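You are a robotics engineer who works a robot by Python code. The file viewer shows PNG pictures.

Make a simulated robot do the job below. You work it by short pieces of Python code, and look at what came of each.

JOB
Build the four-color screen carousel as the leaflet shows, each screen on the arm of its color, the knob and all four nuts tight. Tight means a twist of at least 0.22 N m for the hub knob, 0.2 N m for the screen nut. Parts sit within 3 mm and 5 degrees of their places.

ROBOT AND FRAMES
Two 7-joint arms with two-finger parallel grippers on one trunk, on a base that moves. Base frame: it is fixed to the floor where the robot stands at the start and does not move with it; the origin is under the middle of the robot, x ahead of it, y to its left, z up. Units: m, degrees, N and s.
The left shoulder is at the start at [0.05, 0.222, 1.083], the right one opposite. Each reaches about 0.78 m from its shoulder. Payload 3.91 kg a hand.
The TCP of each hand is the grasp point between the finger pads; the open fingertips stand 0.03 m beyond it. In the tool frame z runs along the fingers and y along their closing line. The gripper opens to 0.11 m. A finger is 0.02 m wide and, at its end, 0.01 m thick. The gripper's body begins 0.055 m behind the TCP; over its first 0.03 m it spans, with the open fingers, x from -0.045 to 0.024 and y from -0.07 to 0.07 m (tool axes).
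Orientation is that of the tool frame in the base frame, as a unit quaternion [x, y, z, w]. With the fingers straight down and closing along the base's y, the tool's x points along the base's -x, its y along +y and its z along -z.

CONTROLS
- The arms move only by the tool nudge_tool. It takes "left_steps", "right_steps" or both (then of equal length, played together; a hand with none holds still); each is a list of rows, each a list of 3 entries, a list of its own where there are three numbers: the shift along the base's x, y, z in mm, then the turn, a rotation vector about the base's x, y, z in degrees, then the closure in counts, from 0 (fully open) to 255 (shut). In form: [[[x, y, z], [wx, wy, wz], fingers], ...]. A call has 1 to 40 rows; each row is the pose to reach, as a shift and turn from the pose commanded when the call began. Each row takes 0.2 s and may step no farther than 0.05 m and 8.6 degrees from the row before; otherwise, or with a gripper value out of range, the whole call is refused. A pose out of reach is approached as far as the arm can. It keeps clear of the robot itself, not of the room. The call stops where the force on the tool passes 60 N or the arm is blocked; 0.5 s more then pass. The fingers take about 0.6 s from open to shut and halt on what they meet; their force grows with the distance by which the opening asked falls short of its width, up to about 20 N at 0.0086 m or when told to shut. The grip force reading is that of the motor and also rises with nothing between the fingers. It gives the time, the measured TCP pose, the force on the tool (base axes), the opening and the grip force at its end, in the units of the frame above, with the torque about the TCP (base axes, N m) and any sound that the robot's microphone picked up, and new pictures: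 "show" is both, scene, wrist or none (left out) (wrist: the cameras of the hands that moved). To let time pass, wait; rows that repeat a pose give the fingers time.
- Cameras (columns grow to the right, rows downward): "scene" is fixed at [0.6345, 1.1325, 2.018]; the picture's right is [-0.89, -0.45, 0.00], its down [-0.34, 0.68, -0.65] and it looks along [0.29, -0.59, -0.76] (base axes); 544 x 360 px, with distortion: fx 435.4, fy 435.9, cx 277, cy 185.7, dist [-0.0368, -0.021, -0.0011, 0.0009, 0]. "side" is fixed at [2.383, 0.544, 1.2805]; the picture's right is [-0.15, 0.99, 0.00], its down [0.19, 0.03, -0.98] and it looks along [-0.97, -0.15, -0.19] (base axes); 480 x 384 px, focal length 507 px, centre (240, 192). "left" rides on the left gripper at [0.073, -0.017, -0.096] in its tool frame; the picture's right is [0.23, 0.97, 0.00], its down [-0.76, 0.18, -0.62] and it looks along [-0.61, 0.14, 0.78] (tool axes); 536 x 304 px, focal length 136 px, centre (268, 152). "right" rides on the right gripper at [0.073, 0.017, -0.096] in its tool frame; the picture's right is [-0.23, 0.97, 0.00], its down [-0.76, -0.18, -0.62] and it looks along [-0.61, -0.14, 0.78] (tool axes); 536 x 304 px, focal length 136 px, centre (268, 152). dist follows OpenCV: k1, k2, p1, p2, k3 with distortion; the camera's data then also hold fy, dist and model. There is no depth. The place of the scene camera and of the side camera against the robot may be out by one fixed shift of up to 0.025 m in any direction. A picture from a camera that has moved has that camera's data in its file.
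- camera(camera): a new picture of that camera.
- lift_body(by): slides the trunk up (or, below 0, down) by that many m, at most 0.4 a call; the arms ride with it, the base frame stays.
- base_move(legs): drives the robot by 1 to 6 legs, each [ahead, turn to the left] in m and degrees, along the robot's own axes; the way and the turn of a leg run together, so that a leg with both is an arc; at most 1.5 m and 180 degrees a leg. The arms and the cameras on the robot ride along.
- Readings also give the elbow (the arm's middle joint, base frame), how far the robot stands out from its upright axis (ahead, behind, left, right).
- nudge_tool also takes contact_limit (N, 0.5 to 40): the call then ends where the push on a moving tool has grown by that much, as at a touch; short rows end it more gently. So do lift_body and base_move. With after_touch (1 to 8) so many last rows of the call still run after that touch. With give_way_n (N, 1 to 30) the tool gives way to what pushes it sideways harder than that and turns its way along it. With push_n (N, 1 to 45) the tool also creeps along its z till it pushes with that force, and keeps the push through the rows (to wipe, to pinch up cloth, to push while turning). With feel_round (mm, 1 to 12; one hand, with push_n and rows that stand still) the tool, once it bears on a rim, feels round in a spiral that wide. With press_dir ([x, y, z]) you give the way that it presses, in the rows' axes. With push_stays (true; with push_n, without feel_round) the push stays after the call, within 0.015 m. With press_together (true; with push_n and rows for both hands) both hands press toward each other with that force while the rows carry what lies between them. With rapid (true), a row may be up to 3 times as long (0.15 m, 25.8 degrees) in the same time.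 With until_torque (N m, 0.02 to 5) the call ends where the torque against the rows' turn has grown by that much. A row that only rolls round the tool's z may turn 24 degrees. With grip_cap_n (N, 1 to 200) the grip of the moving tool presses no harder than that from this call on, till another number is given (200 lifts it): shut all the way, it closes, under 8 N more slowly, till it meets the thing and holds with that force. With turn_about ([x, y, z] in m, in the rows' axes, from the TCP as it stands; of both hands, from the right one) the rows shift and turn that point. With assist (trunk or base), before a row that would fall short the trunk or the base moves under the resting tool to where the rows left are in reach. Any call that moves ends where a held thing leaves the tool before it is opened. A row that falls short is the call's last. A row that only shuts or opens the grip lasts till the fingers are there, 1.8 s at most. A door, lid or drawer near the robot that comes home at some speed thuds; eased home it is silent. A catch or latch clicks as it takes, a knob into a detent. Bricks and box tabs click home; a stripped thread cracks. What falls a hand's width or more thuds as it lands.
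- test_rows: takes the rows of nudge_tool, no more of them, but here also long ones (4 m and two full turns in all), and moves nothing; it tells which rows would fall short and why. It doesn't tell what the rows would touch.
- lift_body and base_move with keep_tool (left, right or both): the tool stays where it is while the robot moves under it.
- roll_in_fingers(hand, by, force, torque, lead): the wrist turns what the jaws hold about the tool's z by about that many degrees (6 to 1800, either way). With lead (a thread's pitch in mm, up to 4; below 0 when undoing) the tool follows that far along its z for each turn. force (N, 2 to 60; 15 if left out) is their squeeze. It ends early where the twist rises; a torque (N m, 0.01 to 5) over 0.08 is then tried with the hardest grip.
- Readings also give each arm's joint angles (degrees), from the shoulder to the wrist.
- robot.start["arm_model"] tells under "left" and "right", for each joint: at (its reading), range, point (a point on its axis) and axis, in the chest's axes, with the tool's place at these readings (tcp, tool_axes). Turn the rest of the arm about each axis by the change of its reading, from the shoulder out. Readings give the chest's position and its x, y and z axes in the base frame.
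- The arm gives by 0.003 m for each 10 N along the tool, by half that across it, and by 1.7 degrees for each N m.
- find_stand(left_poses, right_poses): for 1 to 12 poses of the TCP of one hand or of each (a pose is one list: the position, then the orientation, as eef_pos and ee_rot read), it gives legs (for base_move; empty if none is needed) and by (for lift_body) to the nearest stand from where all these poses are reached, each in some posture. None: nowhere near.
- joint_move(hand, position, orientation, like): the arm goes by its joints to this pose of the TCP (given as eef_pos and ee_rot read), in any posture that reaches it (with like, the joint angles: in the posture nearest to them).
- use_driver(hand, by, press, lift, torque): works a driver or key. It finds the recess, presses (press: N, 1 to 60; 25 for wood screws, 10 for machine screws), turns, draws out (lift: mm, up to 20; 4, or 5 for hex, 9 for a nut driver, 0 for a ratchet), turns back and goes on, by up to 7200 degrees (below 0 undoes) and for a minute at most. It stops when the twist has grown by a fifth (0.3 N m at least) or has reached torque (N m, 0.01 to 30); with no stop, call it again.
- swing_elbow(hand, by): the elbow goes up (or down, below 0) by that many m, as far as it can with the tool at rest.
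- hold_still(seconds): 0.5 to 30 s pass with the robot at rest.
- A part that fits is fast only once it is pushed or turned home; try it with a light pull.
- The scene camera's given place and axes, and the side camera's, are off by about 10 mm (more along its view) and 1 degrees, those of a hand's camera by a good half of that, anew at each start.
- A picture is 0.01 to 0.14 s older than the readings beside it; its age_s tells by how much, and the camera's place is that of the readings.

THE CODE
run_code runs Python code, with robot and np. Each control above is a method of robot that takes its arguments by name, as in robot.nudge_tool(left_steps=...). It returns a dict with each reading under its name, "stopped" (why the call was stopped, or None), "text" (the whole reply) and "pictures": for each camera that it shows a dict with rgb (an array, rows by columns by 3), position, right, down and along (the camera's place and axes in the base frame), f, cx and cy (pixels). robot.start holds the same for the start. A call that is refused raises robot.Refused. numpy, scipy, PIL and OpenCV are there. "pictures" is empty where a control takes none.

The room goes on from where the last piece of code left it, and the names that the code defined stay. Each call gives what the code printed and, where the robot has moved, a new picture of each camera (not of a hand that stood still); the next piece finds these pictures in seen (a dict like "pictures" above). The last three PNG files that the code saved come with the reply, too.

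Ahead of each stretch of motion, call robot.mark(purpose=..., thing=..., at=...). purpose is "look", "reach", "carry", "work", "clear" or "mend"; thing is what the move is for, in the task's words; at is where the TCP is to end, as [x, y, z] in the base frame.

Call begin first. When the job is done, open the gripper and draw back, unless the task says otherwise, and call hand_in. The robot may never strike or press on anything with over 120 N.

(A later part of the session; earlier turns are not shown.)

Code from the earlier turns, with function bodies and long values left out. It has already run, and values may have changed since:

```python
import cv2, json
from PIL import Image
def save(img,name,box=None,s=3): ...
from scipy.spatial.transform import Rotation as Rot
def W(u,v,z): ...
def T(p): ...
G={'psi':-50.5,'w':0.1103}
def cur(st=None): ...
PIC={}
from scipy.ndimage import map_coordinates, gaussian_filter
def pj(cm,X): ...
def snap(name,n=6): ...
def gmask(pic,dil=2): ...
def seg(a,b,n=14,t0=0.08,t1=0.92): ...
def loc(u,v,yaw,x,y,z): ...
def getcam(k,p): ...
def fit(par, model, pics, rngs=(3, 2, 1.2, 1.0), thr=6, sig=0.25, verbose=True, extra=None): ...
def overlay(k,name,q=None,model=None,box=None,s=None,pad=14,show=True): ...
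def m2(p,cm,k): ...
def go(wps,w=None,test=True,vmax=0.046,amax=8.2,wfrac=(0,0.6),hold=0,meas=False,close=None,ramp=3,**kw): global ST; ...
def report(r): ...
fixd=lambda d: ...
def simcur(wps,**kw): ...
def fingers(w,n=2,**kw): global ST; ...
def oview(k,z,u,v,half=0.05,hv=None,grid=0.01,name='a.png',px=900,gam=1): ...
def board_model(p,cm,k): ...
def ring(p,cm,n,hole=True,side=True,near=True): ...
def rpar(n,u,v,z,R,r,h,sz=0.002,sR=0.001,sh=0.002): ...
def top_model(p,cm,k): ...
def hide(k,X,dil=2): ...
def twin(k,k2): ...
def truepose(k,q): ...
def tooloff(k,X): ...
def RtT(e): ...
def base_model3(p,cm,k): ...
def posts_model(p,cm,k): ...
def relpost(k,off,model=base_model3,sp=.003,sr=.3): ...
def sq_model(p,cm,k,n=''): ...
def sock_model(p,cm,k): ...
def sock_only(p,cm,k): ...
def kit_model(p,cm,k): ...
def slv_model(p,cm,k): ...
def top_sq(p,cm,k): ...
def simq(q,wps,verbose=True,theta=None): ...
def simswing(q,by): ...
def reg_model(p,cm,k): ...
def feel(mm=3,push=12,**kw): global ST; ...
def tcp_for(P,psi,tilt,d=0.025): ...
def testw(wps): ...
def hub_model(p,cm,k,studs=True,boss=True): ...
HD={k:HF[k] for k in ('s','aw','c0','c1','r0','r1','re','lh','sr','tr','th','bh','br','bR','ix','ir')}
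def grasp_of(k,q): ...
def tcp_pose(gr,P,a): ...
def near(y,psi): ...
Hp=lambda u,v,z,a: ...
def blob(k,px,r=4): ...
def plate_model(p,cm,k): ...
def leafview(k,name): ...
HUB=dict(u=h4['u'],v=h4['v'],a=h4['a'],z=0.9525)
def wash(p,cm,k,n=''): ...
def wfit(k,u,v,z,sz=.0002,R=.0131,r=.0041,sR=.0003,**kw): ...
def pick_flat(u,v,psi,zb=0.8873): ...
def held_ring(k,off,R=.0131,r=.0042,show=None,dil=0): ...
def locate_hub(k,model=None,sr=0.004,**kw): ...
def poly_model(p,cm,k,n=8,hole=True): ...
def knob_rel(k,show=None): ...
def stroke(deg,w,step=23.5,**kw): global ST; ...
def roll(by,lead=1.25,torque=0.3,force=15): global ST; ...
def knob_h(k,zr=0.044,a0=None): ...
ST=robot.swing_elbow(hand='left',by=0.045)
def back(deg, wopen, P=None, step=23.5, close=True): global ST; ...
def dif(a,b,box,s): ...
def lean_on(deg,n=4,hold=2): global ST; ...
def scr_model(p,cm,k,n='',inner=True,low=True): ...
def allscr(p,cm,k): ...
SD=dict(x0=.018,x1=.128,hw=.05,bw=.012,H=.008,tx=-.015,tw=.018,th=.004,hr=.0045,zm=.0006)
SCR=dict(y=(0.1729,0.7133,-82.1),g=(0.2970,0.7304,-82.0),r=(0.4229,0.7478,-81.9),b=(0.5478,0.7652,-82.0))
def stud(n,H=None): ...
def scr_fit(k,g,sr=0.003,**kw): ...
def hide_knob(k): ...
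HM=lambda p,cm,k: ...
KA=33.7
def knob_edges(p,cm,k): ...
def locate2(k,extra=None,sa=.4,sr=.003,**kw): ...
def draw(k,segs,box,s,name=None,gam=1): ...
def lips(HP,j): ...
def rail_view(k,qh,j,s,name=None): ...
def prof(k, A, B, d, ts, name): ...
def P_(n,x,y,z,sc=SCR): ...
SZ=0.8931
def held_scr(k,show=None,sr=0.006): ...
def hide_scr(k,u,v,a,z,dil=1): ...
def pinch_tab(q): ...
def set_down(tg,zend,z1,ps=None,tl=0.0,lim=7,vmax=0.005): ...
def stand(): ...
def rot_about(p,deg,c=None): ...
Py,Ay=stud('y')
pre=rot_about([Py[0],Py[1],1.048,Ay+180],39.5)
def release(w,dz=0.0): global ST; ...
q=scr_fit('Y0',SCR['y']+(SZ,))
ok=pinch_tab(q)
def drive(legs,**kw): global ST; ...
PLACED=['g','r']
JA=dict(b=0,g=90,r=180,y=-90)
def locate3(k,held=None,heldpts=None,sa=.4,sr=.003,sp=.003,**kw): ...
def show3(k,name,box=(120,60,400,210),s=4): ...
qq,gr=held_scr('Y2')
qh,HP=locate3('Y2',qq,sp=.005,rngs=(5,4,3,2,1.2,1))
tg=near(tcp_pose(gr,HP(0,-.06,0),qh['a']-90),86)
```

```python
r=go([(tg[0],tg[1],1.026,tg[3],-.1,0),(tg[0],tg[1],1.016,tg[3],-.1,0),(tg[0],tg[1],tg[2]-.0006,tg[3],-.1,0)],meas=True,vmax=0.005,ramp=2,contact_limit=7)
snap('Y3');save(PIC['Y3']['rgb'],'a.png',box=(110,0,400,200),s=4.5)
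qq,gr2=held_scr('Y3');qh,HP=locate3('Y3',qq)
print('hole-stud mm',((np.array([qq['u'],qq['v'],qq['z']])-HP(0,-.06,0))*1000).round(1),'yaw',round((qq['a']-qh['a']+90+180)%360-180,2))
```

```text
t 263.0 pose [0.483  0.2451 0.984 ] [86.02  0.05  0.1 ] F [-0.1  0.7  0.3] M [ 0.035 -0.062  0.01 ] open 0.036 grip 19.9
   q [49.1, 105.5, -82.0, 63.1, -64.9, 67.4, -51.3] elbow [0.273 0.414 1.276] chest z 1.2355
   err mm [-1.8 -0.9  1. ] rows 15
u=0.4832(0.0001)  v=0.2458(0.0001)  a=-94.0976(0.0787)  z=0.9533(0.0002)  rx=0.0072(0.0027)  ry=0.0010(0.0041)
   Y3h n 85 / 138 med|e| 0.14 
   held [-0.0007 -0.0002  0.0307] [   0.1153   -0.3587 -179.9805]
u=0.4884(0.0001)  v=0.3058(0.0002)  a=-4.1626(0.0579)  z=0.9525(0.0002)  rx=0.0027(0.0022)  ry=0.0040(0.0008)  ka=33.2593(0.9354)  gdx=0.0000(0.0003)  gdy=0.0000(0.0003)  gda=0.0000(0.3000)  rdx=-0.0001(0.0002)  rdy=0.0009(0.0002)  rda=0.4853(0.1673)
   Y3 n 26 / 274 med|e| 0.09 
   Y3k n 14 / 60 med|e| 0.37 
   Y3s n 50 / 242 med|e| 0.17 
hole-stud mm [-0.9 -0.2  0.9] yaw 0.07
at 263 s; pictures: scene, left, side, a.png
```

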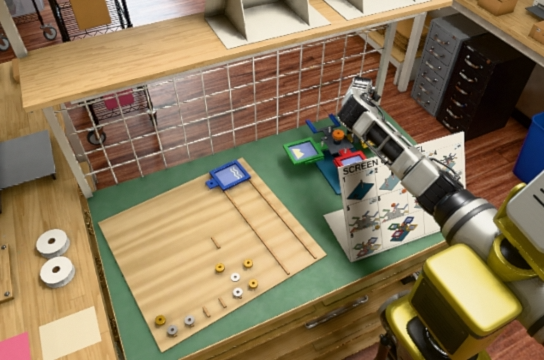

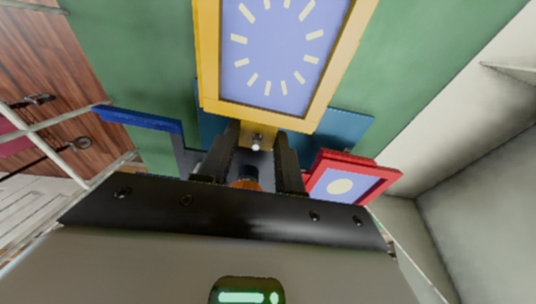

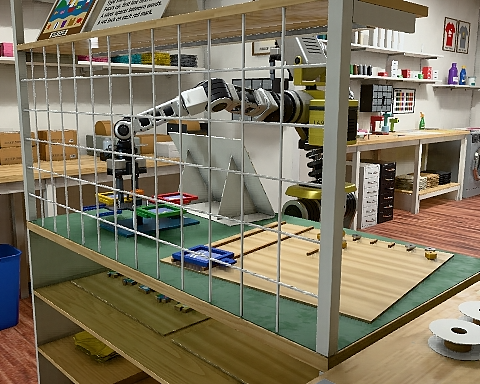

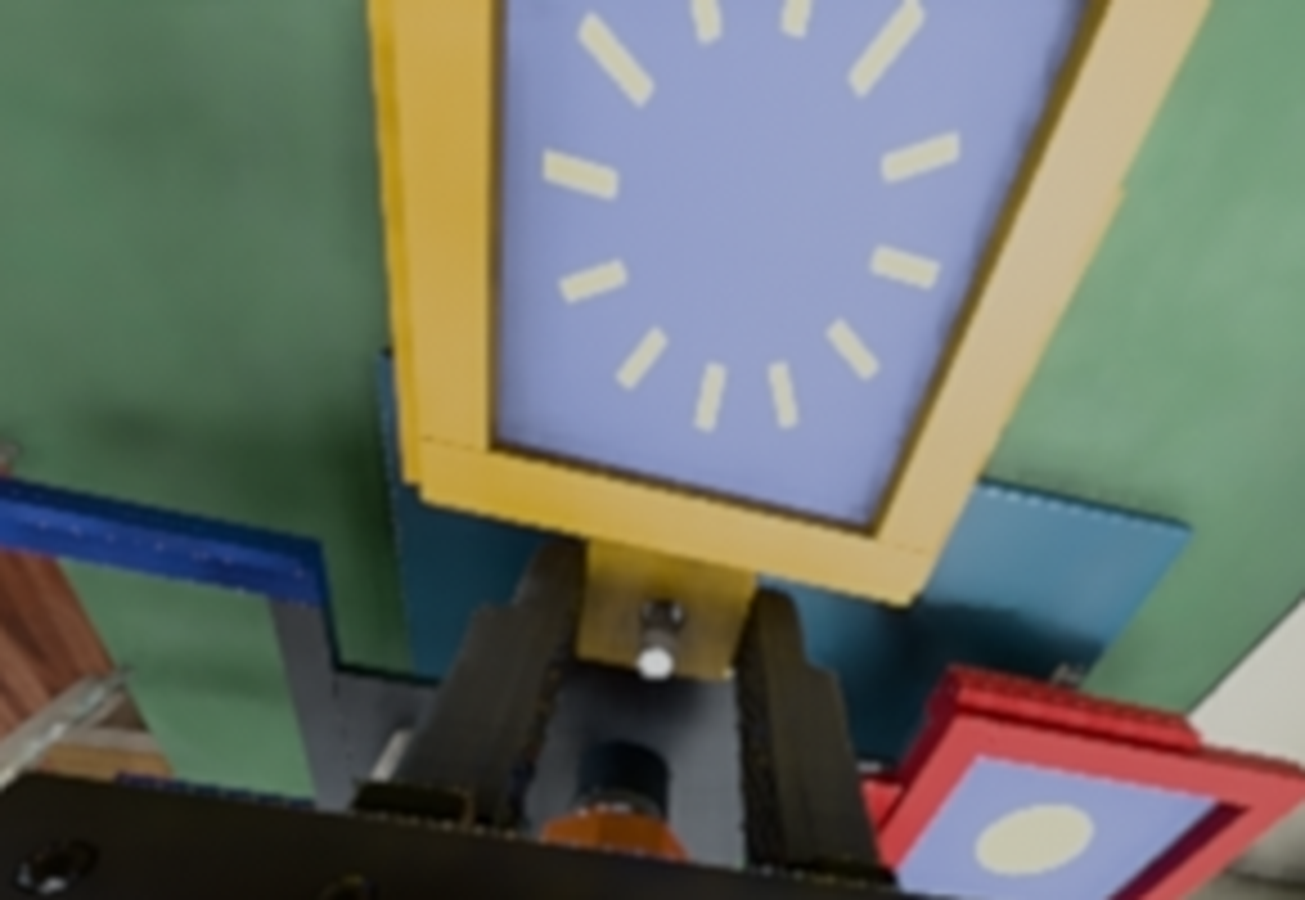

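```python
twin('R0','R0b');qb=scr_fit('R0b',SCR['b']+(SZ,),sr=.001);SCR['b']=(qb['u']+.0005,qb['v']+.0003,qb['a']);print(SCR['b'])
c=cur();D=0.34
q=simcur([(c[0],c[1],1.03,86),(0.50,0.29,1.045,88),(0.548,0.425,1.037,98),(0.548,0.425,1.009,98),(0.52,0.3016,1.045,176),(0.5484,0.3016,1.02,176),(0.5484,0.3016,0.984,176)])
```

```text
u=0.5448(0.0002)  v=0.7639(0.0001)  a=-82.3215(0.0887)  z=0.8938(0.0002)  rx=0.0001(0.0010)  ry=-0.0003(0.0010)
   R0b n 67 / 128 med|e| 0.14 
(np.float64(0.5453313149399469), np.float64(0.7642079125491403), np.float64(-82.32150331143569))
(0.483, 0.245, 1.03, 86.0, 0.0) [ 49. 109. -75.  65. -68.  74. -50.] err 0.000 0.0 elbow [0.269 0.425 1.291] clear 0.132
(0.5, 0.29, 1.045, 88.0, 0.0) [ 51. 113. -79.  62. -64.  75. -56.] err 0.000 0.0 elbow [0.263 0.441 1.3  ] clear 0.141
(0.548, 0.425, 1.037, 98.0, 0.0) [  62.  112. -101.   36.  -54.   78.  -73.] err 0.000 0.0 elbow [0.265 0.452 1.275] clear 0.126
(0.548, 0.425, 1.009, 98.0, 0.0) [  68.  110. -109.   35.  -52.   75.  -74.] err 0.000 0.0 elbow [0.267 0.448 1.262] clear 0.114
(0.52, 0.302, 1.045, 176.0, 0.0) [ 42. 111. -78.  53. -56.  74.  25.] err 0.000 0.0 elbow [0.267 0.423 1.303] clear 0.118
(0.548, 0.302, 1.02, 176.0, 0.0) [ 42. 100. -78.  35. -56.  77.  17.] err 0.000 0.0 elbow [0.278 0.389 1.264] clear 0.115
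(0.548, 0.302, 0.984, 176.0, 0.0) [ 43.  97. -87.  33. -49.  73.  15.] err 0.000 0.0 elbow [0.28  0.379 1.248] clear 0.102
at 263 s; pictures: none, as the robot has not moved
```

```python
def after_legs(legs):
    c,th=stand();c=c.copy()
    for d,t in legs:
        m=np.radians(th+t/2);c=c+d*np.sinc(np.radians(t)/2/np.pi)*np.array([np.cos(m),np.sin(m)]);th+=t
    return c,th
def prepose(p,legs):
    c0,t0=stand();c1,t1=after_legs(legs);o=rot_about(p,t0-t1,c1);o[:2]+=c0-c1;return o
legs=[[-0.34,-1.2]];pre=prepose([SCR['b'][0],SCR['b'][1],1.037,SCR['b'][2]+180],legs);print(pre,after_legs(legs))
robot.mark(purpose='clear',thing='yellow screen',at=list(W(0.484,0.246,1.03)))
release(0.048,-0.0007);c=cur()
robot.mark(purpose='reach',thing='blue screen',at=list(W(SCR['b'][0],SCR['b'][1],0.924)))
r=go([(c[0],c[1],1.03,86),(0.497,0.285,1.046,88),tuple(pre)],w=0.051)
if r is not None and not r['stopped']:
    drive(legs);print([l for l in ST['text'].split('\n') if 'stands out' in l])
```

```text
[ 0.5449  0.4407  1.037  98.8785] (array([-0.2401,  0.7525]), -90.60000000000001)
t 263.9 pose [0.4844 0.2449 0.9827] [86.02 -0.    0.  ] F [-0.5 -0.4 -0.2] M [0.022 0.004 0.04 ] open 0.0477 grip 0.2
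   q [49.0, 105.5, -82.2, 63.3, -64.9, 67.0, -51.2] elbow [0.273 0.414 1.276] chest z 1.2354
   > left_mean force: [-0.26, -0.51, 0.57]
t 266.1 pose [0.5446 0.4398 1.0365] [98.94 -0.22 -0.14] F [-0.  -0.6  0.1] M [-0.004  0.022  0.01 ] open 0.0507 grip 0.0
   q [63.0, 113.8, -102.0, 37.5, -53.3, 77.3, -73.5] elbow [0.259 0.464 1.276] chest z 1.2339
   err mm [-0.3 -0.8 -0.5] rows 8
t 268.6 pose [0.5439 0.7663 1.0347] [98.01 -0.21 -0.14] F [ 0.2 -0.4  0. ] M [-0.004 -0.028 -0.02 ] open 0.0507 grip 0.2
   q [63.0, 113.8, -101.9, 37.6, -53.4, 77.3, -73.4] elbow [0.261 0.794 1.277] chest z 1.2332
   stand (array([-0.2434,  0.75  ]), -90.2)
['stands out: [0.354, 0.293, 0.845, 0.443]']
at 269 s; pictures: scene, right, left, side
```

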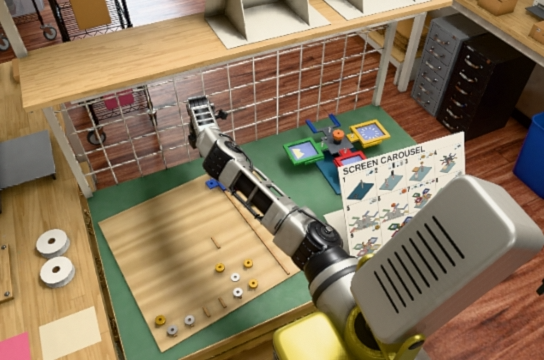

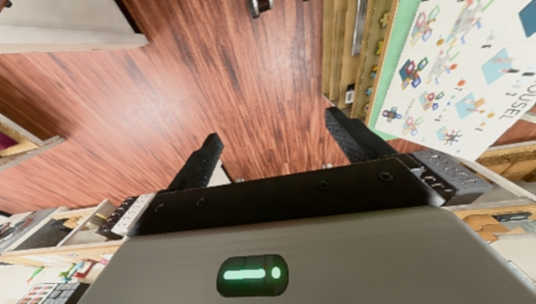

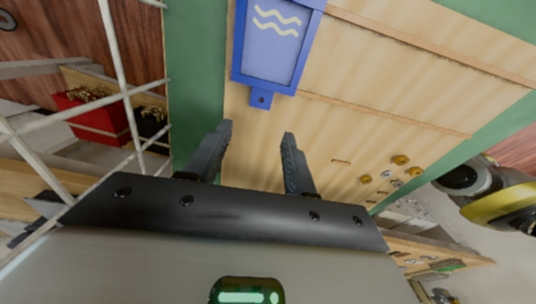

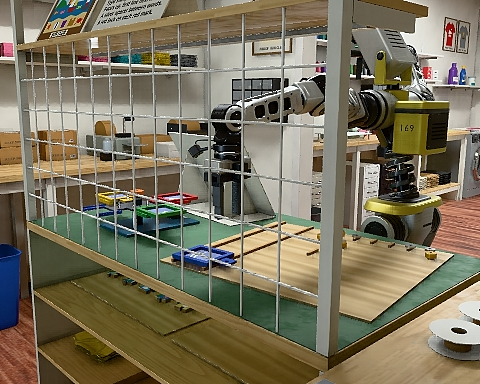

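```python
snap('B0');q=scr_fit('B0',SCR['b']+(SZ,),rngs=(5,4,3,2,1.2,1));overlay('B0','a.png')
_=simcur([(q['u'],q['v'],0.948,q['a']+180),(q['u'],q['v'],0.924,q['a']+180),(q['u'],q['v'],1.0,q['a']+180)])
```

```text
u=0.5451(0.0001)  v=0.7651(0.0001)  a=-82.4138(0.0979)  z=0.8918(0.0003)  rx=0.0006(0.0028)  ry=-0.0017(0.0029)
   B0 n 105 / 138 med|e| 0.27 
(0.545, 0.765, 0.948, 97.586, 0.0) [  87.  107. -133.   29.  -47.   70.  -78.] err 0.000 0.0 elbow [0.269 0.772 1.223] clear 0.284
(0.545, 0.765, 0.924, 97.586, 0.0) [ 104.  106. -147.   24.  -50.   70.  -79.] err 0.000 0.0 elbow [0.269 0.765 1.2  ] clear 0.275
(0.545, 0.765, 1.0, 97.586, 0.0) [  71.  111. -112.   35.  -53.   75.  -75.] err 0.000 0.0 elbow [0.265 0.787 1.255] clear 0.286
at 269 s; pictures: a.png
```

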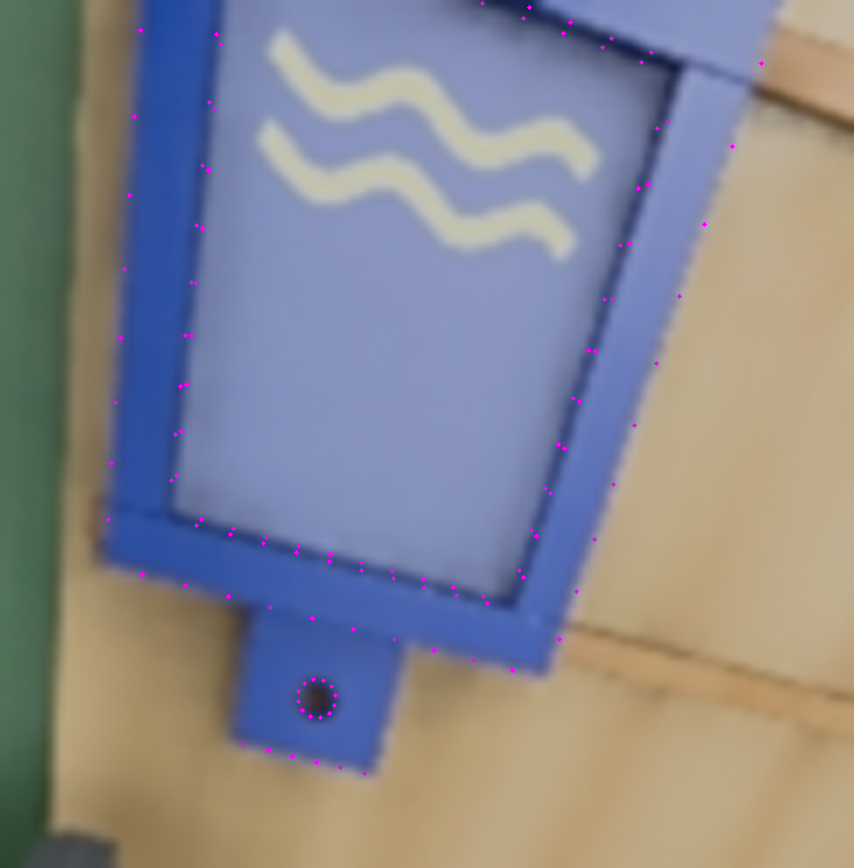

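```python
ST=robot.lift_body(by=-0.086);report(ST);G['cmd']=cur()
snap('B1');q=scr_fit('B1',(q['u'],q['v'],q['a'],SZ));overlay('B1','a.png')
if abs(q['z']-SZ)<.003 and np.hypot(q['u']-cur()[0],q['v']-cur()[1])<.008:
    ok=pinch_tab(q);snap('B2');qq,gr=held_scr('B2')
    if ok:
        Pb,Ab=stud('b')
        robot.mark(purpose='carry',thing='blue screen',at=list(W(Pb[0],Pb[1],0.984)))
        ST=robot.lift_body(by=0.086);report(ST);G['cmd']=cur()
```

```text
t 270.2 pose [0.5427 0.7665 0.9499] [98.17 -0.12 -0.2 ] F [ 0.3 -0.   1.1] M [-0.02  0.01 -0.02] open 0.0507 grip 0.0
   q [63.0, 113.9, -101.8, 37.6, -53.5, 77.4, -73.4] elbow [0.26  0.795 1.193] chest z 1.147
u=0.5441(0.0001)  v=0.7641(0.0001)  a=-82.0882(0.0773)  z=0.8927(0.0002)  rx=0.0020(0.0023)  ry=-0.0001(0.0027)
   B1 n 93 / 138 med|e| 0.10 
t 272.2 pose [0.5449 0.7637 0.9235] [97.76 -0.    0.  ] F [ 0.5 -0.5 -0.1] M [ 0.079  0.061 -0.02 ] open 0.0359 grip 20.3
   q [68.1, 110.9, -109.2, 34.6, -51.8, 75.5, -74.8] elbow [0.265 0.786 1.174] chest z 1.147
   > left_mean force: [-0.16, 0.1, 0.17]
   err mm [ 0.8 -0.4 -0.2] rows 6
u=0.5449(0.0001)  v=0.7639(0.0001)  a=-82.5252(0.0710)  z=0.8931(0.0002)  rx=-0.0000(0.0023)  ry=-0.0048(0.0036)
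   B2h n 93 / 138 med|e| 0.13 
   held [-0.0002 -0.0001  0.0304] [   0.2825    0.0375 -179.7272]
t 273.8 pose [0.5471 0.764  1.0094] [97.76  0.1  -0.06] F [-0.3 -0.3 -1.5] M [0.072 0.005 0.01 ] open 0.036 grip 19.6
   q [68.5, 110.8, -109.6, 34.6, -52.0, 75.3, -74.8] elbow [0.265 0.785 1.26 ] chest z 1.2333
at 274 s; pictures: scene, left, side, a.png
```

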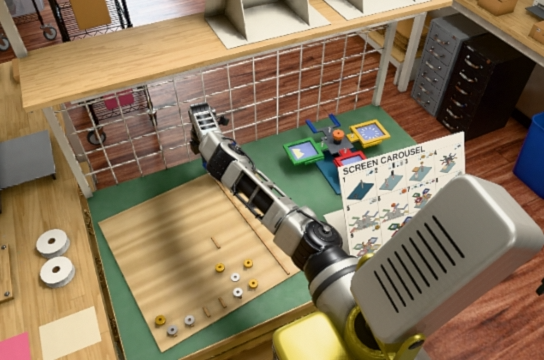

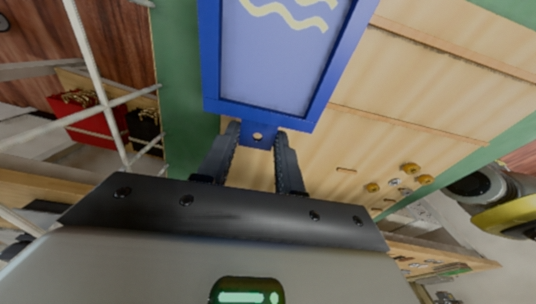

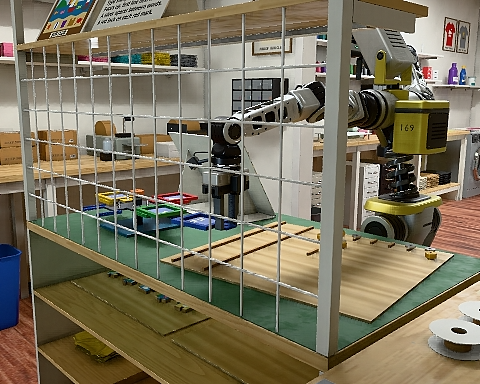

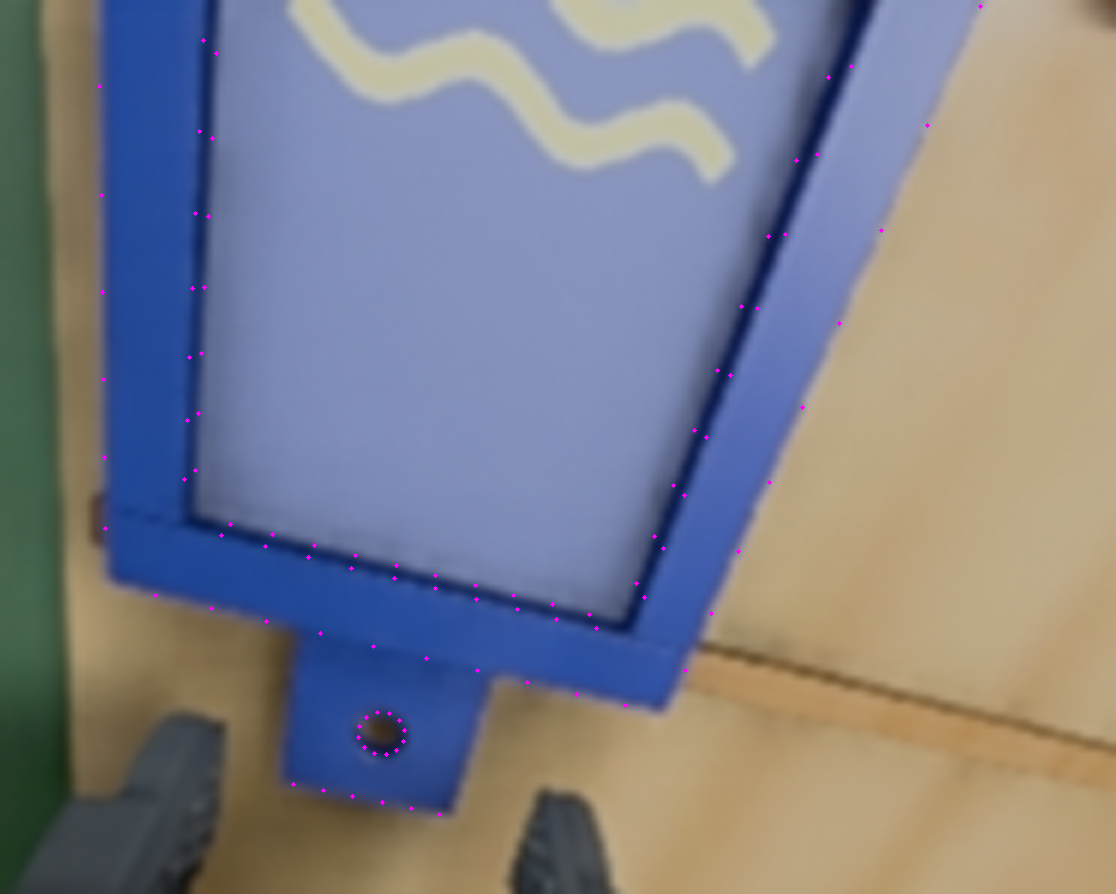

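```python
legs=[[0.337,1.2]];pre=prepose([0.523,Pb[1],1.045,Ab+180],legs);print(pre,after_legs(legs))
c=cur();wp=[(0.528,0.72,1.03,122),(0.52,0.665,1.042,155),tuple(pre)];_=simcur(wp)
r=go(wp)
if r is not None and not r['stopped']:
    drive(legs)
    snap('B3');save(PIC['B3']['rgb'],'a.png',s=2.5)
```

```text
[  0.5181   0.6227   1.045  174.8   ] (array([-0.2411,  0.4134]), -89.0)
(0.528, 0.72, 1.03, 122.0, 0.0) [ 56. 115. -96.  49. -54.  73. -40.] err 0.000 0.0 elbow [0.257 0.79  1.292] clear 0.303
(0.52, 0.665, 1.042, 155.0, 0.0) [ 45. 113. -85.  53. -54.  73.   0.] err 0.000 0.0 elbow [0.26  0.769 1.304] clear 0.302
(0.518, 0.623, 1.045, 174.8, 0.0) [ 39. 110. -75.  52. -55.  75.  24.] err 0.000 0.0 elbow [0.266 0.747 1.3  ] clear 0.286
t 276.5 pose [0.5182 0.6207 1.0456] [174.94  -0.15   0.07] F [0.6 0.2 0.3] M [-0.009  0.094 -0.04 ] open 0.036 grip 19.9
   q [38.0, 109.7, -74.5, 52.1, -55.4, 74.1, 24.9] elbow [0.265 0.75  1.303] chest z 1.2334
   err mm [ 0.1 -2.   0.6] rows 11
t 279.0 pose [0.523  0.3032 1.0448] [175.92  -0.11  -0.04] F [-0.4 -0.4 -1.1] M [0.049 0.051 0.02 ] open 0.036 grip 20.0
   q [38.1, 109.8, -74.6, 52.4, -55.4, 74.0, 24.9] elbow [0.268 0.422 1.3  ] chest z 1.2346
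   stand (array([-0.2456,  0.4226]), -89.0)
at 279 s; pictures: scene, right, left, side, a.png
```

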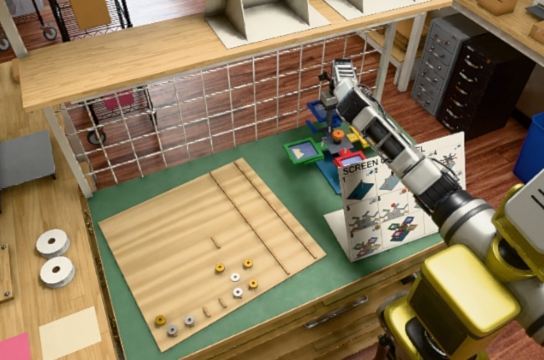

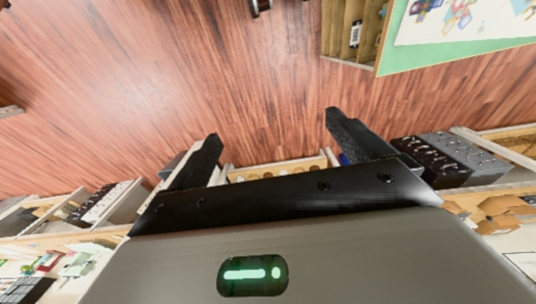

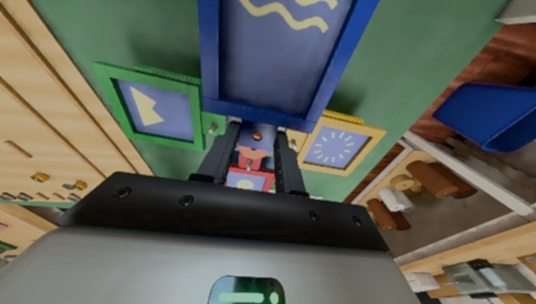

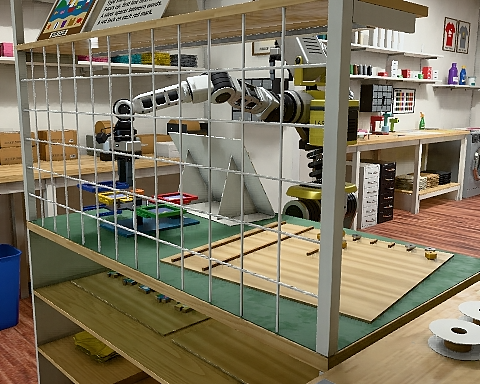

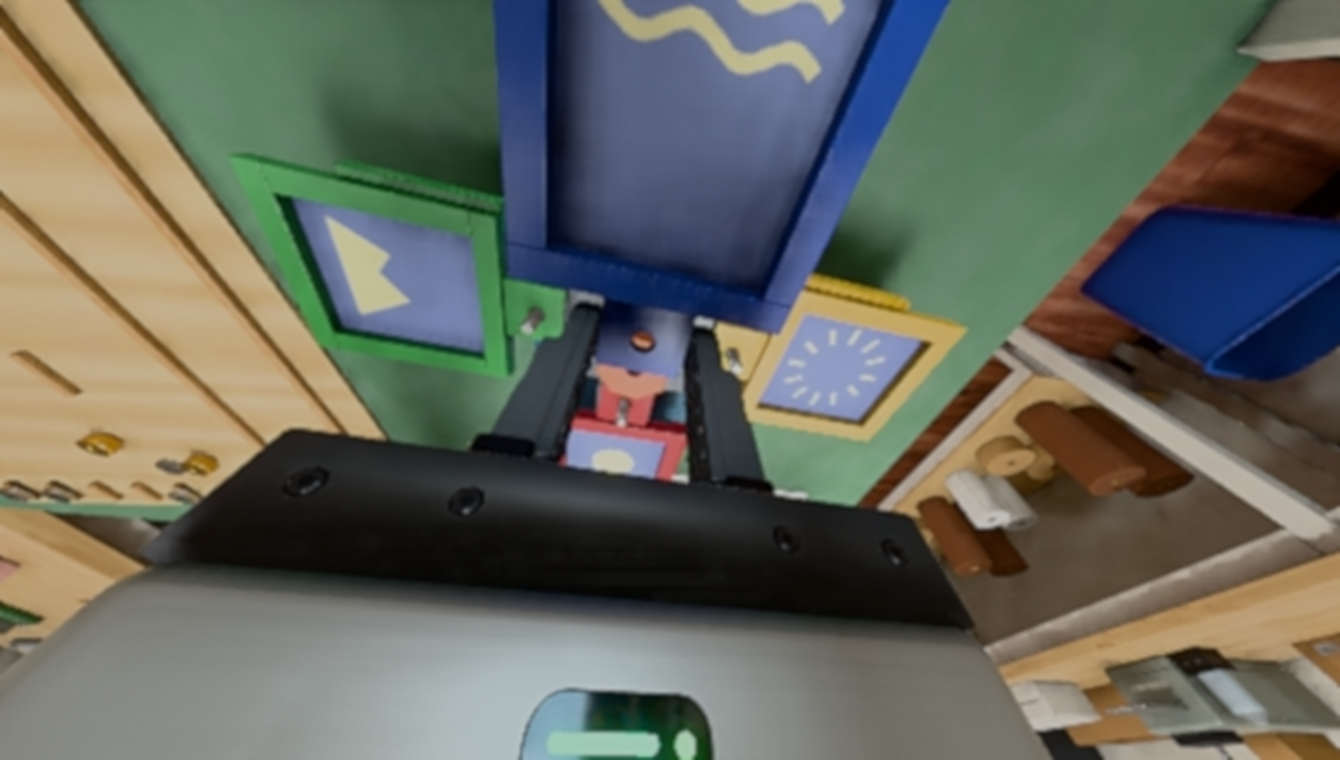

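```python
PLACED=['g','r','y']
qq,gr=held_scr('B3');qh,HP=locate3('B3',qq,sp=.005,rngs=(5,4,3,2,1.2,1));show3('B3','a.png',box=(80,40,400,210))
tg=near(tcp_pose(gr,HP(.06,0,0),qh['a']),176);print(tg)
# grid: horizontal wire near z=0.97
def wire_model(p,cm,k):
    E=[]
    for s in(1,-1):
        o=np.array([p['wu'],0,p['wz']]);d=o-cm[0];d[1]=0;n_=np.array([d[2],0,-d[0]])/np.linalg.norm(d)
        v0,v1=WR[k];E.append(seg(o+s*p['wr']*n_+[p['sl']*(v0-.3),v0,0],o+s*p['wr']*n_+[p['sl']*(v1-.3),v1,0],24,0,1))
    return E
WR={'Y2':(.21,.40),'Y3':(.21,.40),'G3':(.22,.42),'G4':(.25,.42),'k4':(.22,.42),'k6':(.22,.42)}
for k in list(WR): twin(k,k+'w');WR[k+'w']=WR[k]
qw=fit(dict(wu=(.689,.005),wz=(.97,.008),wr=(.002,.0005),sl=(0,.01)),wire_model,[k+'w' for k in ['Y2','Y3','G3','G4','k4','k6']],rngs=(4,3,2,1.5,1.2))
Image.fromarray(np.hstack([cv2.resize(overlay(k+'w',None),(330,500)) for k in ['Y2','Y3','G3','k4']])).save('b.png')
print('far corners',HP(.188,.05,.01).round(4),HP(.188,-.05,.01).round(4))
```

```text
u=0.5229(0.0001)  v=0.3030(0.0001)  a=-4.1400(0.0827)  z=1.0146(0.0002)  rx=0.0029(0.0041)  ry=0.0004(0.0024)
   B3h n 91 / 138 med|e| 0.19 
   held [-0.0002  0.0002  0.0302] [   0.0586   -0.1394 -179.8747]
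u=0.4885(0.0002)  v=0.3060(0.0001)  a=-4.1107(0.1222)  z=0.9526(0.0001)  rx=0.0012(0.0007)  ry=0.0005(0.0014)  ka=33.7210(0.9467)  gdx=0.0003(0.0002)  gdy=-0.0002(0.0002)  gda=-0.0552(0.1552)  rdx=-0.0008(0.0002)  rdy=0.0000(0.0002)  rda=0.0867(0.2393)  ydx=-0.0001(0.0002)  ydy=-0.0000(0.0002)  yda=0.0682(0.1774)
numpy/_core/fromnumeric.py:3860: RuntimeWarning: Mean of empty slice.
  return _methods._mean(a, axis=axis, dtype=dtype,
numpy/_core/_methods.py:144: RuntimeWarning: invalid value encountered in scalar divide
  ret = ret.dtype.type(ret / rcount)
   B3 n 0 / 274 med|e| nan 
   B3k n 17 / 60 med|e| 0.24 
   B3s n 215 / 358 med|e| 0.17 
[  0.5485   0.302    0.9828 175.9482  -0.1392   0.1255]
wu=0.6940(0.0003)  wz=0.9666(0.0002)  wr=0.0024(0.0000)  sl=0.0092(0.0008)
   Y2w n 48 / 48 med|e| 0.24 
   Y3w n 22 / 48 med|e| 0.22 
   G3w n 43 / 48 med|e| 0.28 
   G4w n 38 / 48 med|e| 0.44 
   k4w n 41 / 48 med|e| 0.28 
   k6w n 37 / 48 med|e| 0.44 
far corners [0.6796 0.3424 0.9626] [0.6725 0.2426 0.9625]
at 279 s; pictures: a.png, b.png
```

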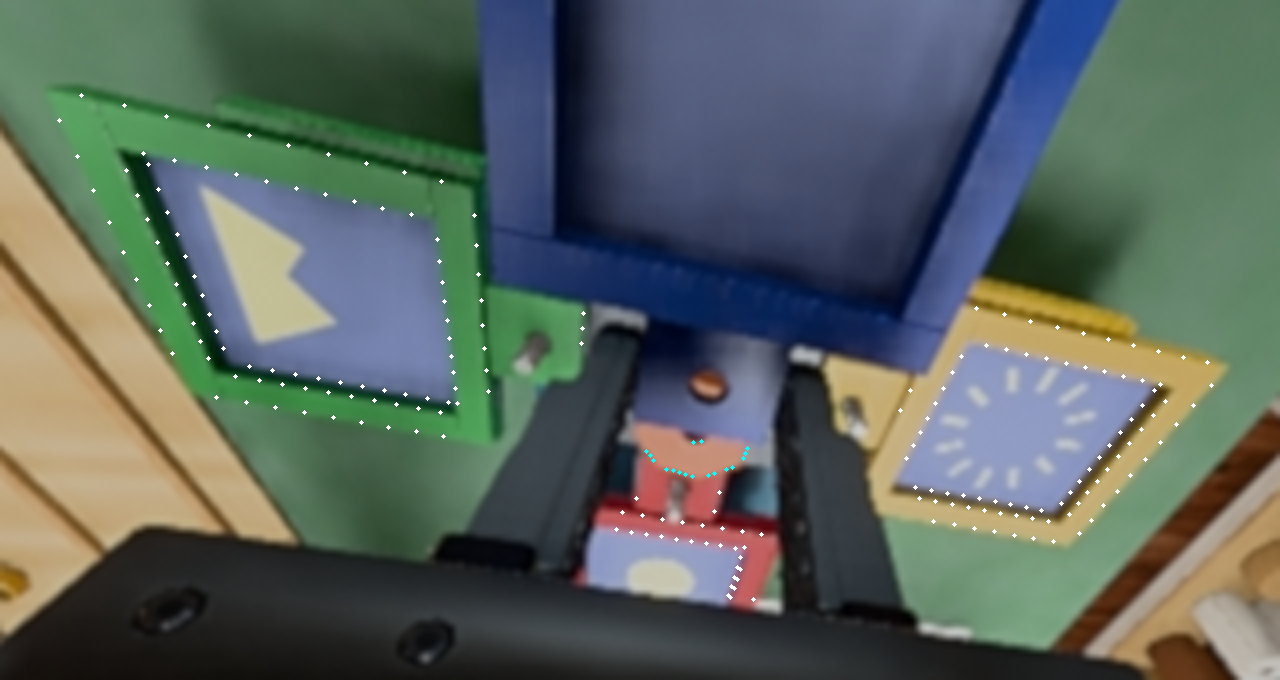

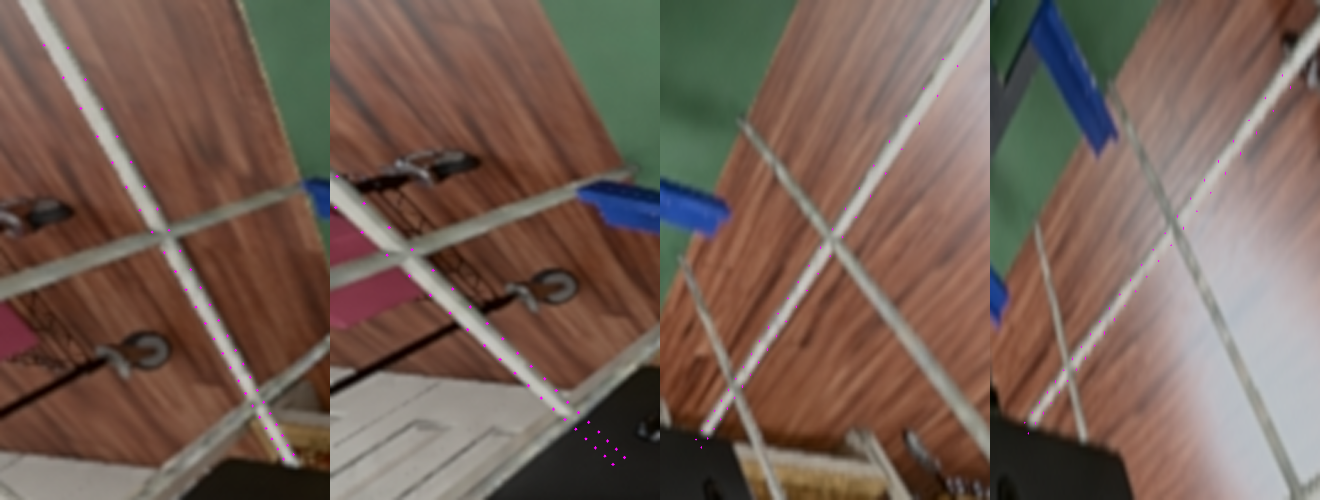

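```python
wp=[(0.541,tg[1],1.034,tg[3],-.1,0),(tg[0],tg[1],1.021,tg[3],-.1,0),(tg[0],tg[1],1.015,tg[3],-.1,0),(tg[0],tg[1],tg[2]-.0006,tg[3],-.1,0)];_=simcur(wp)
r=go(wp,meas=True,vmax=0.005,ramp=2,contact_limit=7)
snap('B4');save(PIC['B4']['rgb'],'a.png',box=(110,0,400,200),s=4.5)
qq,gr2=held_scr('B4');qh,HP=locate3('B4',qq)
print('hole-stud mm',((np.array([qq['u'],qq['v'],qq['z']])-HP(.06,0,0))*1000).round(1),'yaw',round((qq['a']-qh['a']+180)%360-180,2))
```

```text
(0.541, 0.302, 1.034, 175.948, -0.1) [ 38. 104. -74.  41. -56.  77.  20.] err 0.000 0.0 elbow [0.276 0.403 1.279] clear 0.127
(0.548, 0.302, 1.021, 175.948, -0.1) [ 38. 100. -74.  36. -56.  77.  18.] err 0.000 0.0 elbow [0.279 0.392 1.265] clear 0.116
(0.548, 0.302, 1.015, 175.948, -0.1) [ 38. 100. -75.  36. -55.  76.  18.] err 0.000 0.0 elbow [0.279 0.391 1.262] clear 0.114
(0.548, 0.302, 0.982, 175.948, -0.1) [ 39.  96. -82.  33. -49.  72.  16.] err 0.000 0.0 elbow [0.281 0.382 1.247] clear 0.101
t 282.6 pose [0.5483 0.301  0.9822] [175.92  -0.11  -0.04] F [ 1.2 -0.8  1. ] M [-0.011  0.08  -0.03 ] open 0.036 grip 19.7
   q [36.8, 96.6, -80.3, 33.9, -49.4, 72.1, 16.1] elbow [0.28  0.382 1.25 ] chest z 1.2346
   err mm [-0.2 -1.  -0. ] rows 17
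u=0.5481(0.0001)  v=0.3005(0.0001)  a=-3.9341(0.0938)  z=0.9521(0.0002)  rx=-0.0008(0.0044)  ry=0.0028(0.0028)
   B4h n 83 / 138 med|e| 0.23 
   held [-0.0002  0.0005  0.0301] [ -0.1471  -0.2655 179.9026]
u=0.4885(0.0002)  v=0.3056(0.0001)  a=-4.1958(0.0710)  z=0.9513(0.0001)  rx=0.0016(0.0005)  ry=0.0028(0.0017)  ka=33.9725(0.8966)  gdx=-0.0000(0.0002)  gdy=-0.0003(0.0002)  gda=0.1054(0.1201)  rdx=0.0000(0.0003)  rdy=0.0000(0.0003)  rda=0.0000(0.3000)  ydx=-0.0001(0.0002)  ydy=0.0004(0.0002)  yda=0.2774(0.1567)
   B4 n 10 / 274 med|e| 0.11 
   B4k n 15 / 60 med|e| 0.13 
   B4s n 112 / 358 med|e| 0.12 
hole-stud mm [-0.3 -0.8  1. ] yaw 0.26
at 283 s; pictures: scene, left, side, a.png
```

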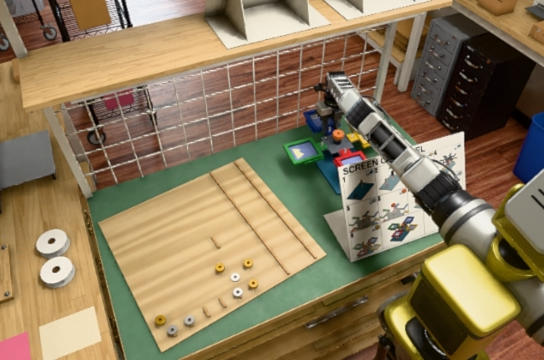

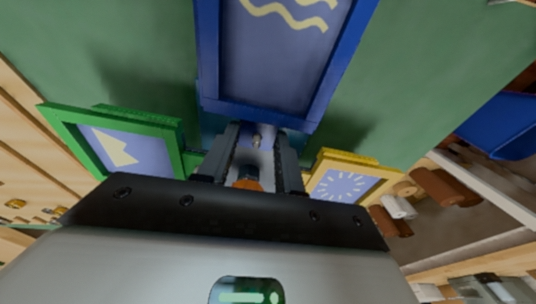

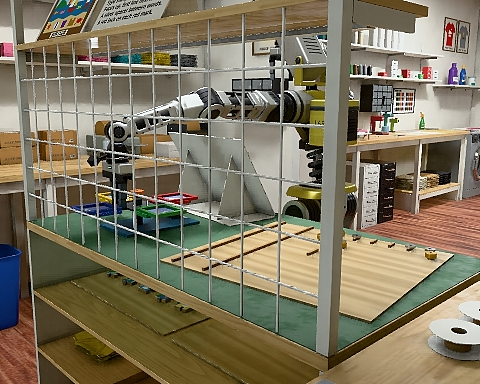

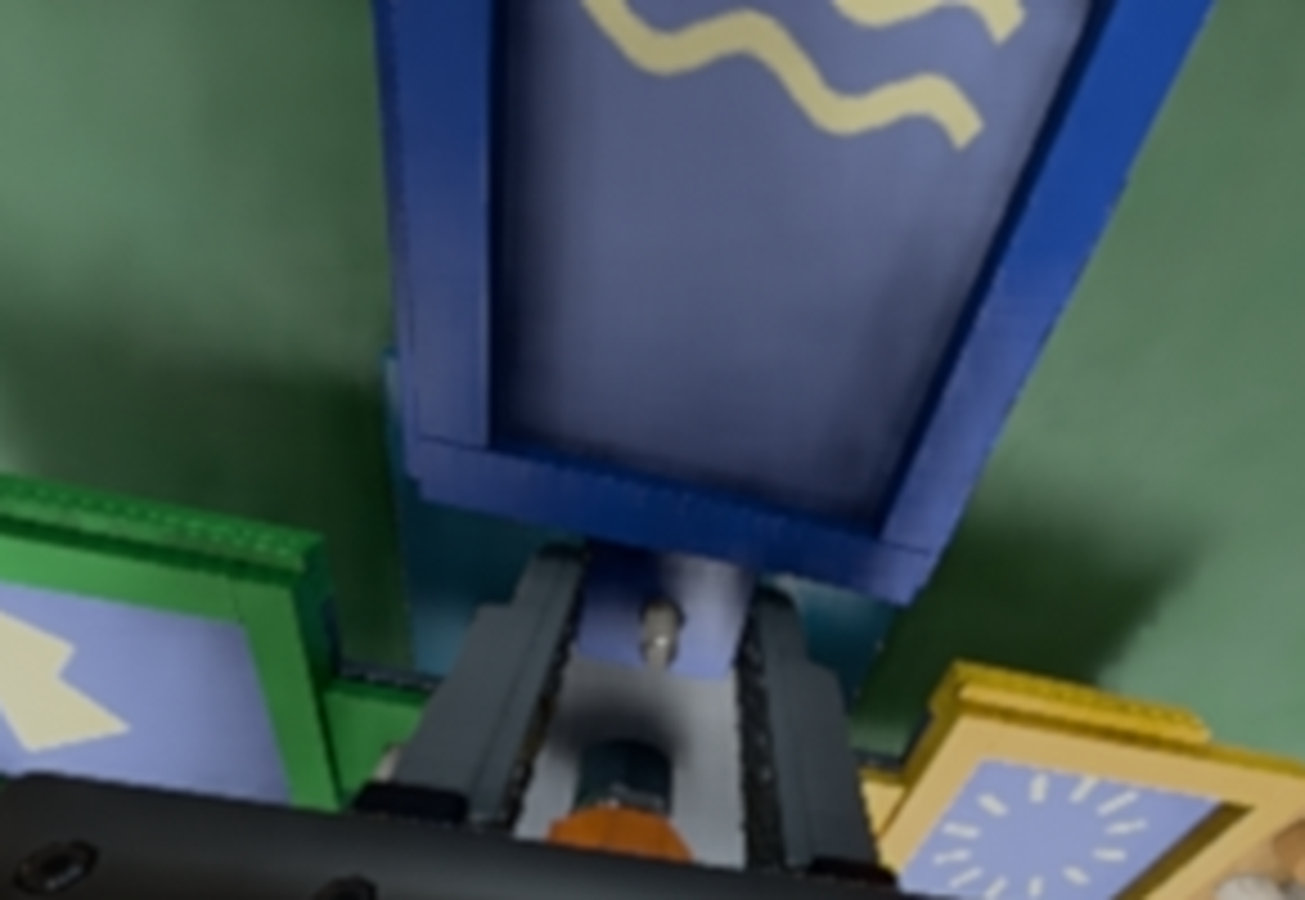

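```python
PLACED=['g','r','y','b']
q0=np.array(ST['left_joint angles'])
for th in (-74,-66):
    print('theta',th)
    q=simq(q0,[(0.548,0.301,1.025,176),(0.52,0.33,1.04,176)],verbose=False)
    p=rot_about([0.52,0.33,1.04,176],th-stand()[1],T(ST['chest position'])[:2])
    q=simq(q,[tuple(p),(0.36,0.68,1.0,176),(0.18,0.827,0.94,176),(0.18,0.827,0.917,176),(0.2,0.81,0.97,176),(0.38,0.62,1.03,176),(0.548,0.302,1.02,176),(0.548,0.302,0.989,176),(0.548,0.302,1.03,176),
       (0.36,0.65,1.02,182),(0.125,0.84,0.945,187),(0.125,0.84,0.922,187),(0.15,0.82,0.97,187),(0.38,0.60,1.04,220),(0.484,0.246,1.03,266),(0.484,0.246,0.989,266)],theta=th)
```

```text
theta -74
(0.516, 0.53, 1.04, 191.0, 0.0) [ 39. 113. -82.  55. -51.  71.  21.] err 0.000 0.0 elbow [0.241 0.565 1.312] clear 0.165
(0.36, 0.68, 1.0, 176.0, 0.0) [  55.  142. -112.   87.  -53.   52.   -4.] err 0.000 0.0 elbow [0.124 0.665 1.356] clear 0.176
(0.18, 0.827, 0.94, 176.0, 0.0) [  54.  147. -147.   88.  -23.   35.  -46.] err 0.027 3.1 elbow [0.095 0.676 1.365] clear 0.228
(0.18, 0.827, 0.917, 176.0, 0.0) [  59.  147. -147.   86.  -31.   35.  -40.] err 0.031 3.6 elbow [0.092 0.686 1.346] clear 0.248
(0.2, 0.81, 0.97, 176.0, 0.0) [  48.  147. -147.   90.  -10.   35.  -56.] err 0.004 0.5 elbow [0.099 0.661 1.386] clear 0.250
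(0.38, 0.62, 1.03, 176.0, 0.0) [  12.  134. -104.   92.   -3.   41.  -28.] err 0.000 0.0 elbow [0.192 0.536 1.423] clear 0.200
(0.548, 0.302, 1.02, 176.0, 0.0) [-65. 120. -18.  30.  -4.  72.  10.] err 0.000 0.0 elbow [0.275 0.368 1.279] clear 0.126
(0.548, 0.302, 0.989, 176.0, 0.0) [-66. 115.  -0.  33. -23.  68.  15.] err 0.004 0.5 elbow [0.281 0.388 1.267] clear 0.117
(0.548, 0.302, 1.03, 176.0, 0.0) [-61. 116.  -2.  30. -25.  74.  15.] err 0.000 0.0 elbow [0.279 0.388 1.28 ] clear 0.118
(0.36, 0.65, 1.02, 182.0, 0.0) [  31.  138. -110.   92.  -25.   42.  -11.] err 0.000 0.0 elbow [0.16  0.597 1.411] clear 0.142
(0.125, 0.84, 0.945, 187.0, 0.0) [  48.  147. -147.   95.  -25.   32.  -33.] err 0.065 7.3 elbow [0.099 0.661 1.386] clear 0.211
(0.125, 0.84, 0.922, 187.0, 0.0) [  52.  147. -147.   93.  -32.   32.  -26.] err 0.069 7.7 elbow [0.096 0.672 1.37 ] clear 0.250
(0.15, 0.82, 0.97, 187.0, 0.0) [  43.  147. -147.   96.  -13.   32.  -43.] err 0.038 4.4 elbow [0.102 0.649 1.401] clear 0.252
(0.38, 0.6, 1.04, 220.0, 0.0) [  -3.  135. -100.   94.   15.   42.    5.] err 0.000 0.0 elbow [0.206 0.485 1.43 ] clear 0.192
(0.484, 0.246, 1.03, 266.0, 0.0) [-61. 145. -50.  59.  34.  63.  90.] err 0.000 0.0 elbow [0.222 0.276 1.337] clear 0.176
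(0.484, 0.246, 0.989, 266.0, 0.0) [-66. 143. -45.  57.  33.  59.  91.] err 0.000 0.0 elbow [0.231 0.277 1.314] clear 0.158
theta -66
(0.493, 0.634, 1.04, 199.0, 0.0) [ 39. 113. -82.  55. -51.  71.  21.] err 0.000 0.0 elbow [0.216 0.631 1.312] clear 0.193
(0.36, 0.68, 1.0, 176.0, 0.0) [  49.  135. -102.   91.  -55.   52.    3.] err 0.000 0.0 elbow [0.127 0.691 1.36 ] clear 0.205
(0.18, 0.827, 0.94, 176.0, 0.0) [  53.  147. -140.   94.  -31.   31.  -42.] err 0.000 0.0 elbow [0.058 0.717 1.368] clear 0.234
(0.18, 0.827, 0.917, 176.0, 0.0) [  57.  145. -143.   92.  -32.   29.  -42.] err 0.000 0.0 elbow [0.065 0.724 1.351] clear 0.258
(0.2, 0.81, 0.97, 176.0, 0.0) [  46.  147. -134.   97.  -29.   33.  -40.] err 0.000 0.0 elbow [0.067 0.7   1.392] clear 0.258
(0.38, 0.62, 1.03, 176.0, 0.0) [ 13. 134. -88.  94. -22.  42. -10.] err 0.000 0.0 elbow [0.175 0.593 1.421] clear 0.207
(0.548, 0.302, 1.02, 176.0, 0.0) [-66. 127.  -1.  35. -19.  70.  17.] err 0.012 1.5 elbow [0.27  0.402 1.289] clear 0.132
(0.548, 0.302, 0.989, 176.0, 0.0) [-66. 126.  -3.  40. -18.  63.  18.] err 0.019 2.5 elbow [0.271 0.406 1.288] clear 0.134
(0.548, 0.302, 1.03, 176.0, 0.0) [-66. 127.  -0.  33. -20.  72.  17.] err 0.010 1.2 elbow [0.27  0.402 1.289] clear 0.135
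(0.36, 0.65, 1.02, 182.0, 0.0) [ 21. 135. -95.  96. -27.  41.  -5.] err 0.000 0.0 elbow [0.161 0.617 1.416] clear 0.134
(0.125, 0.84, 0.945, 187.0, 0.0) [  48.  147. -147.   98.  -15.   27.  -49.] err 0.010 1.1 elbow [0.061 0.707 1.385] clear 0.215
(0.125, 0.84, 0.922, 187.0, 0.0) [  53.  147. -147.   96.  -25.   26.  -40.] err 0.015 1.7 elbow [0.056 0.718 1.367] clear 0.258
(0.15, 0.82, 0.97, 187.0, 0.0) [  42.  147. -143.  101.  -10.   28.  -50.] err 0.000 0.0 elbow [0.07  0.69  1.405] clear 0.258
(0.38, 0.6, 1.04, 220.0, 0.0) [-12. 137. -84.  96.  12.  41.  11.] err 0.000 0.0 elbow [0.199 0.507 1.435] clear 0.195
(0.484, 0.246, 1.03, 266.0, 0.0) [-62. 147. -31.  51.  16.  63. 102.] err 0.000 0.0 elbow [0.23  0.326 1.332] clear 0.173
(0.484, 0.246, 0.989, 266.0, 0.0) [-66. 142. -20.  50.   5.  59. 107.] err 0.000 0.0 elbow [0.245 0.341 1.311] clear 0.154
at 283 s; pictures: none, as the robot has not moved
```

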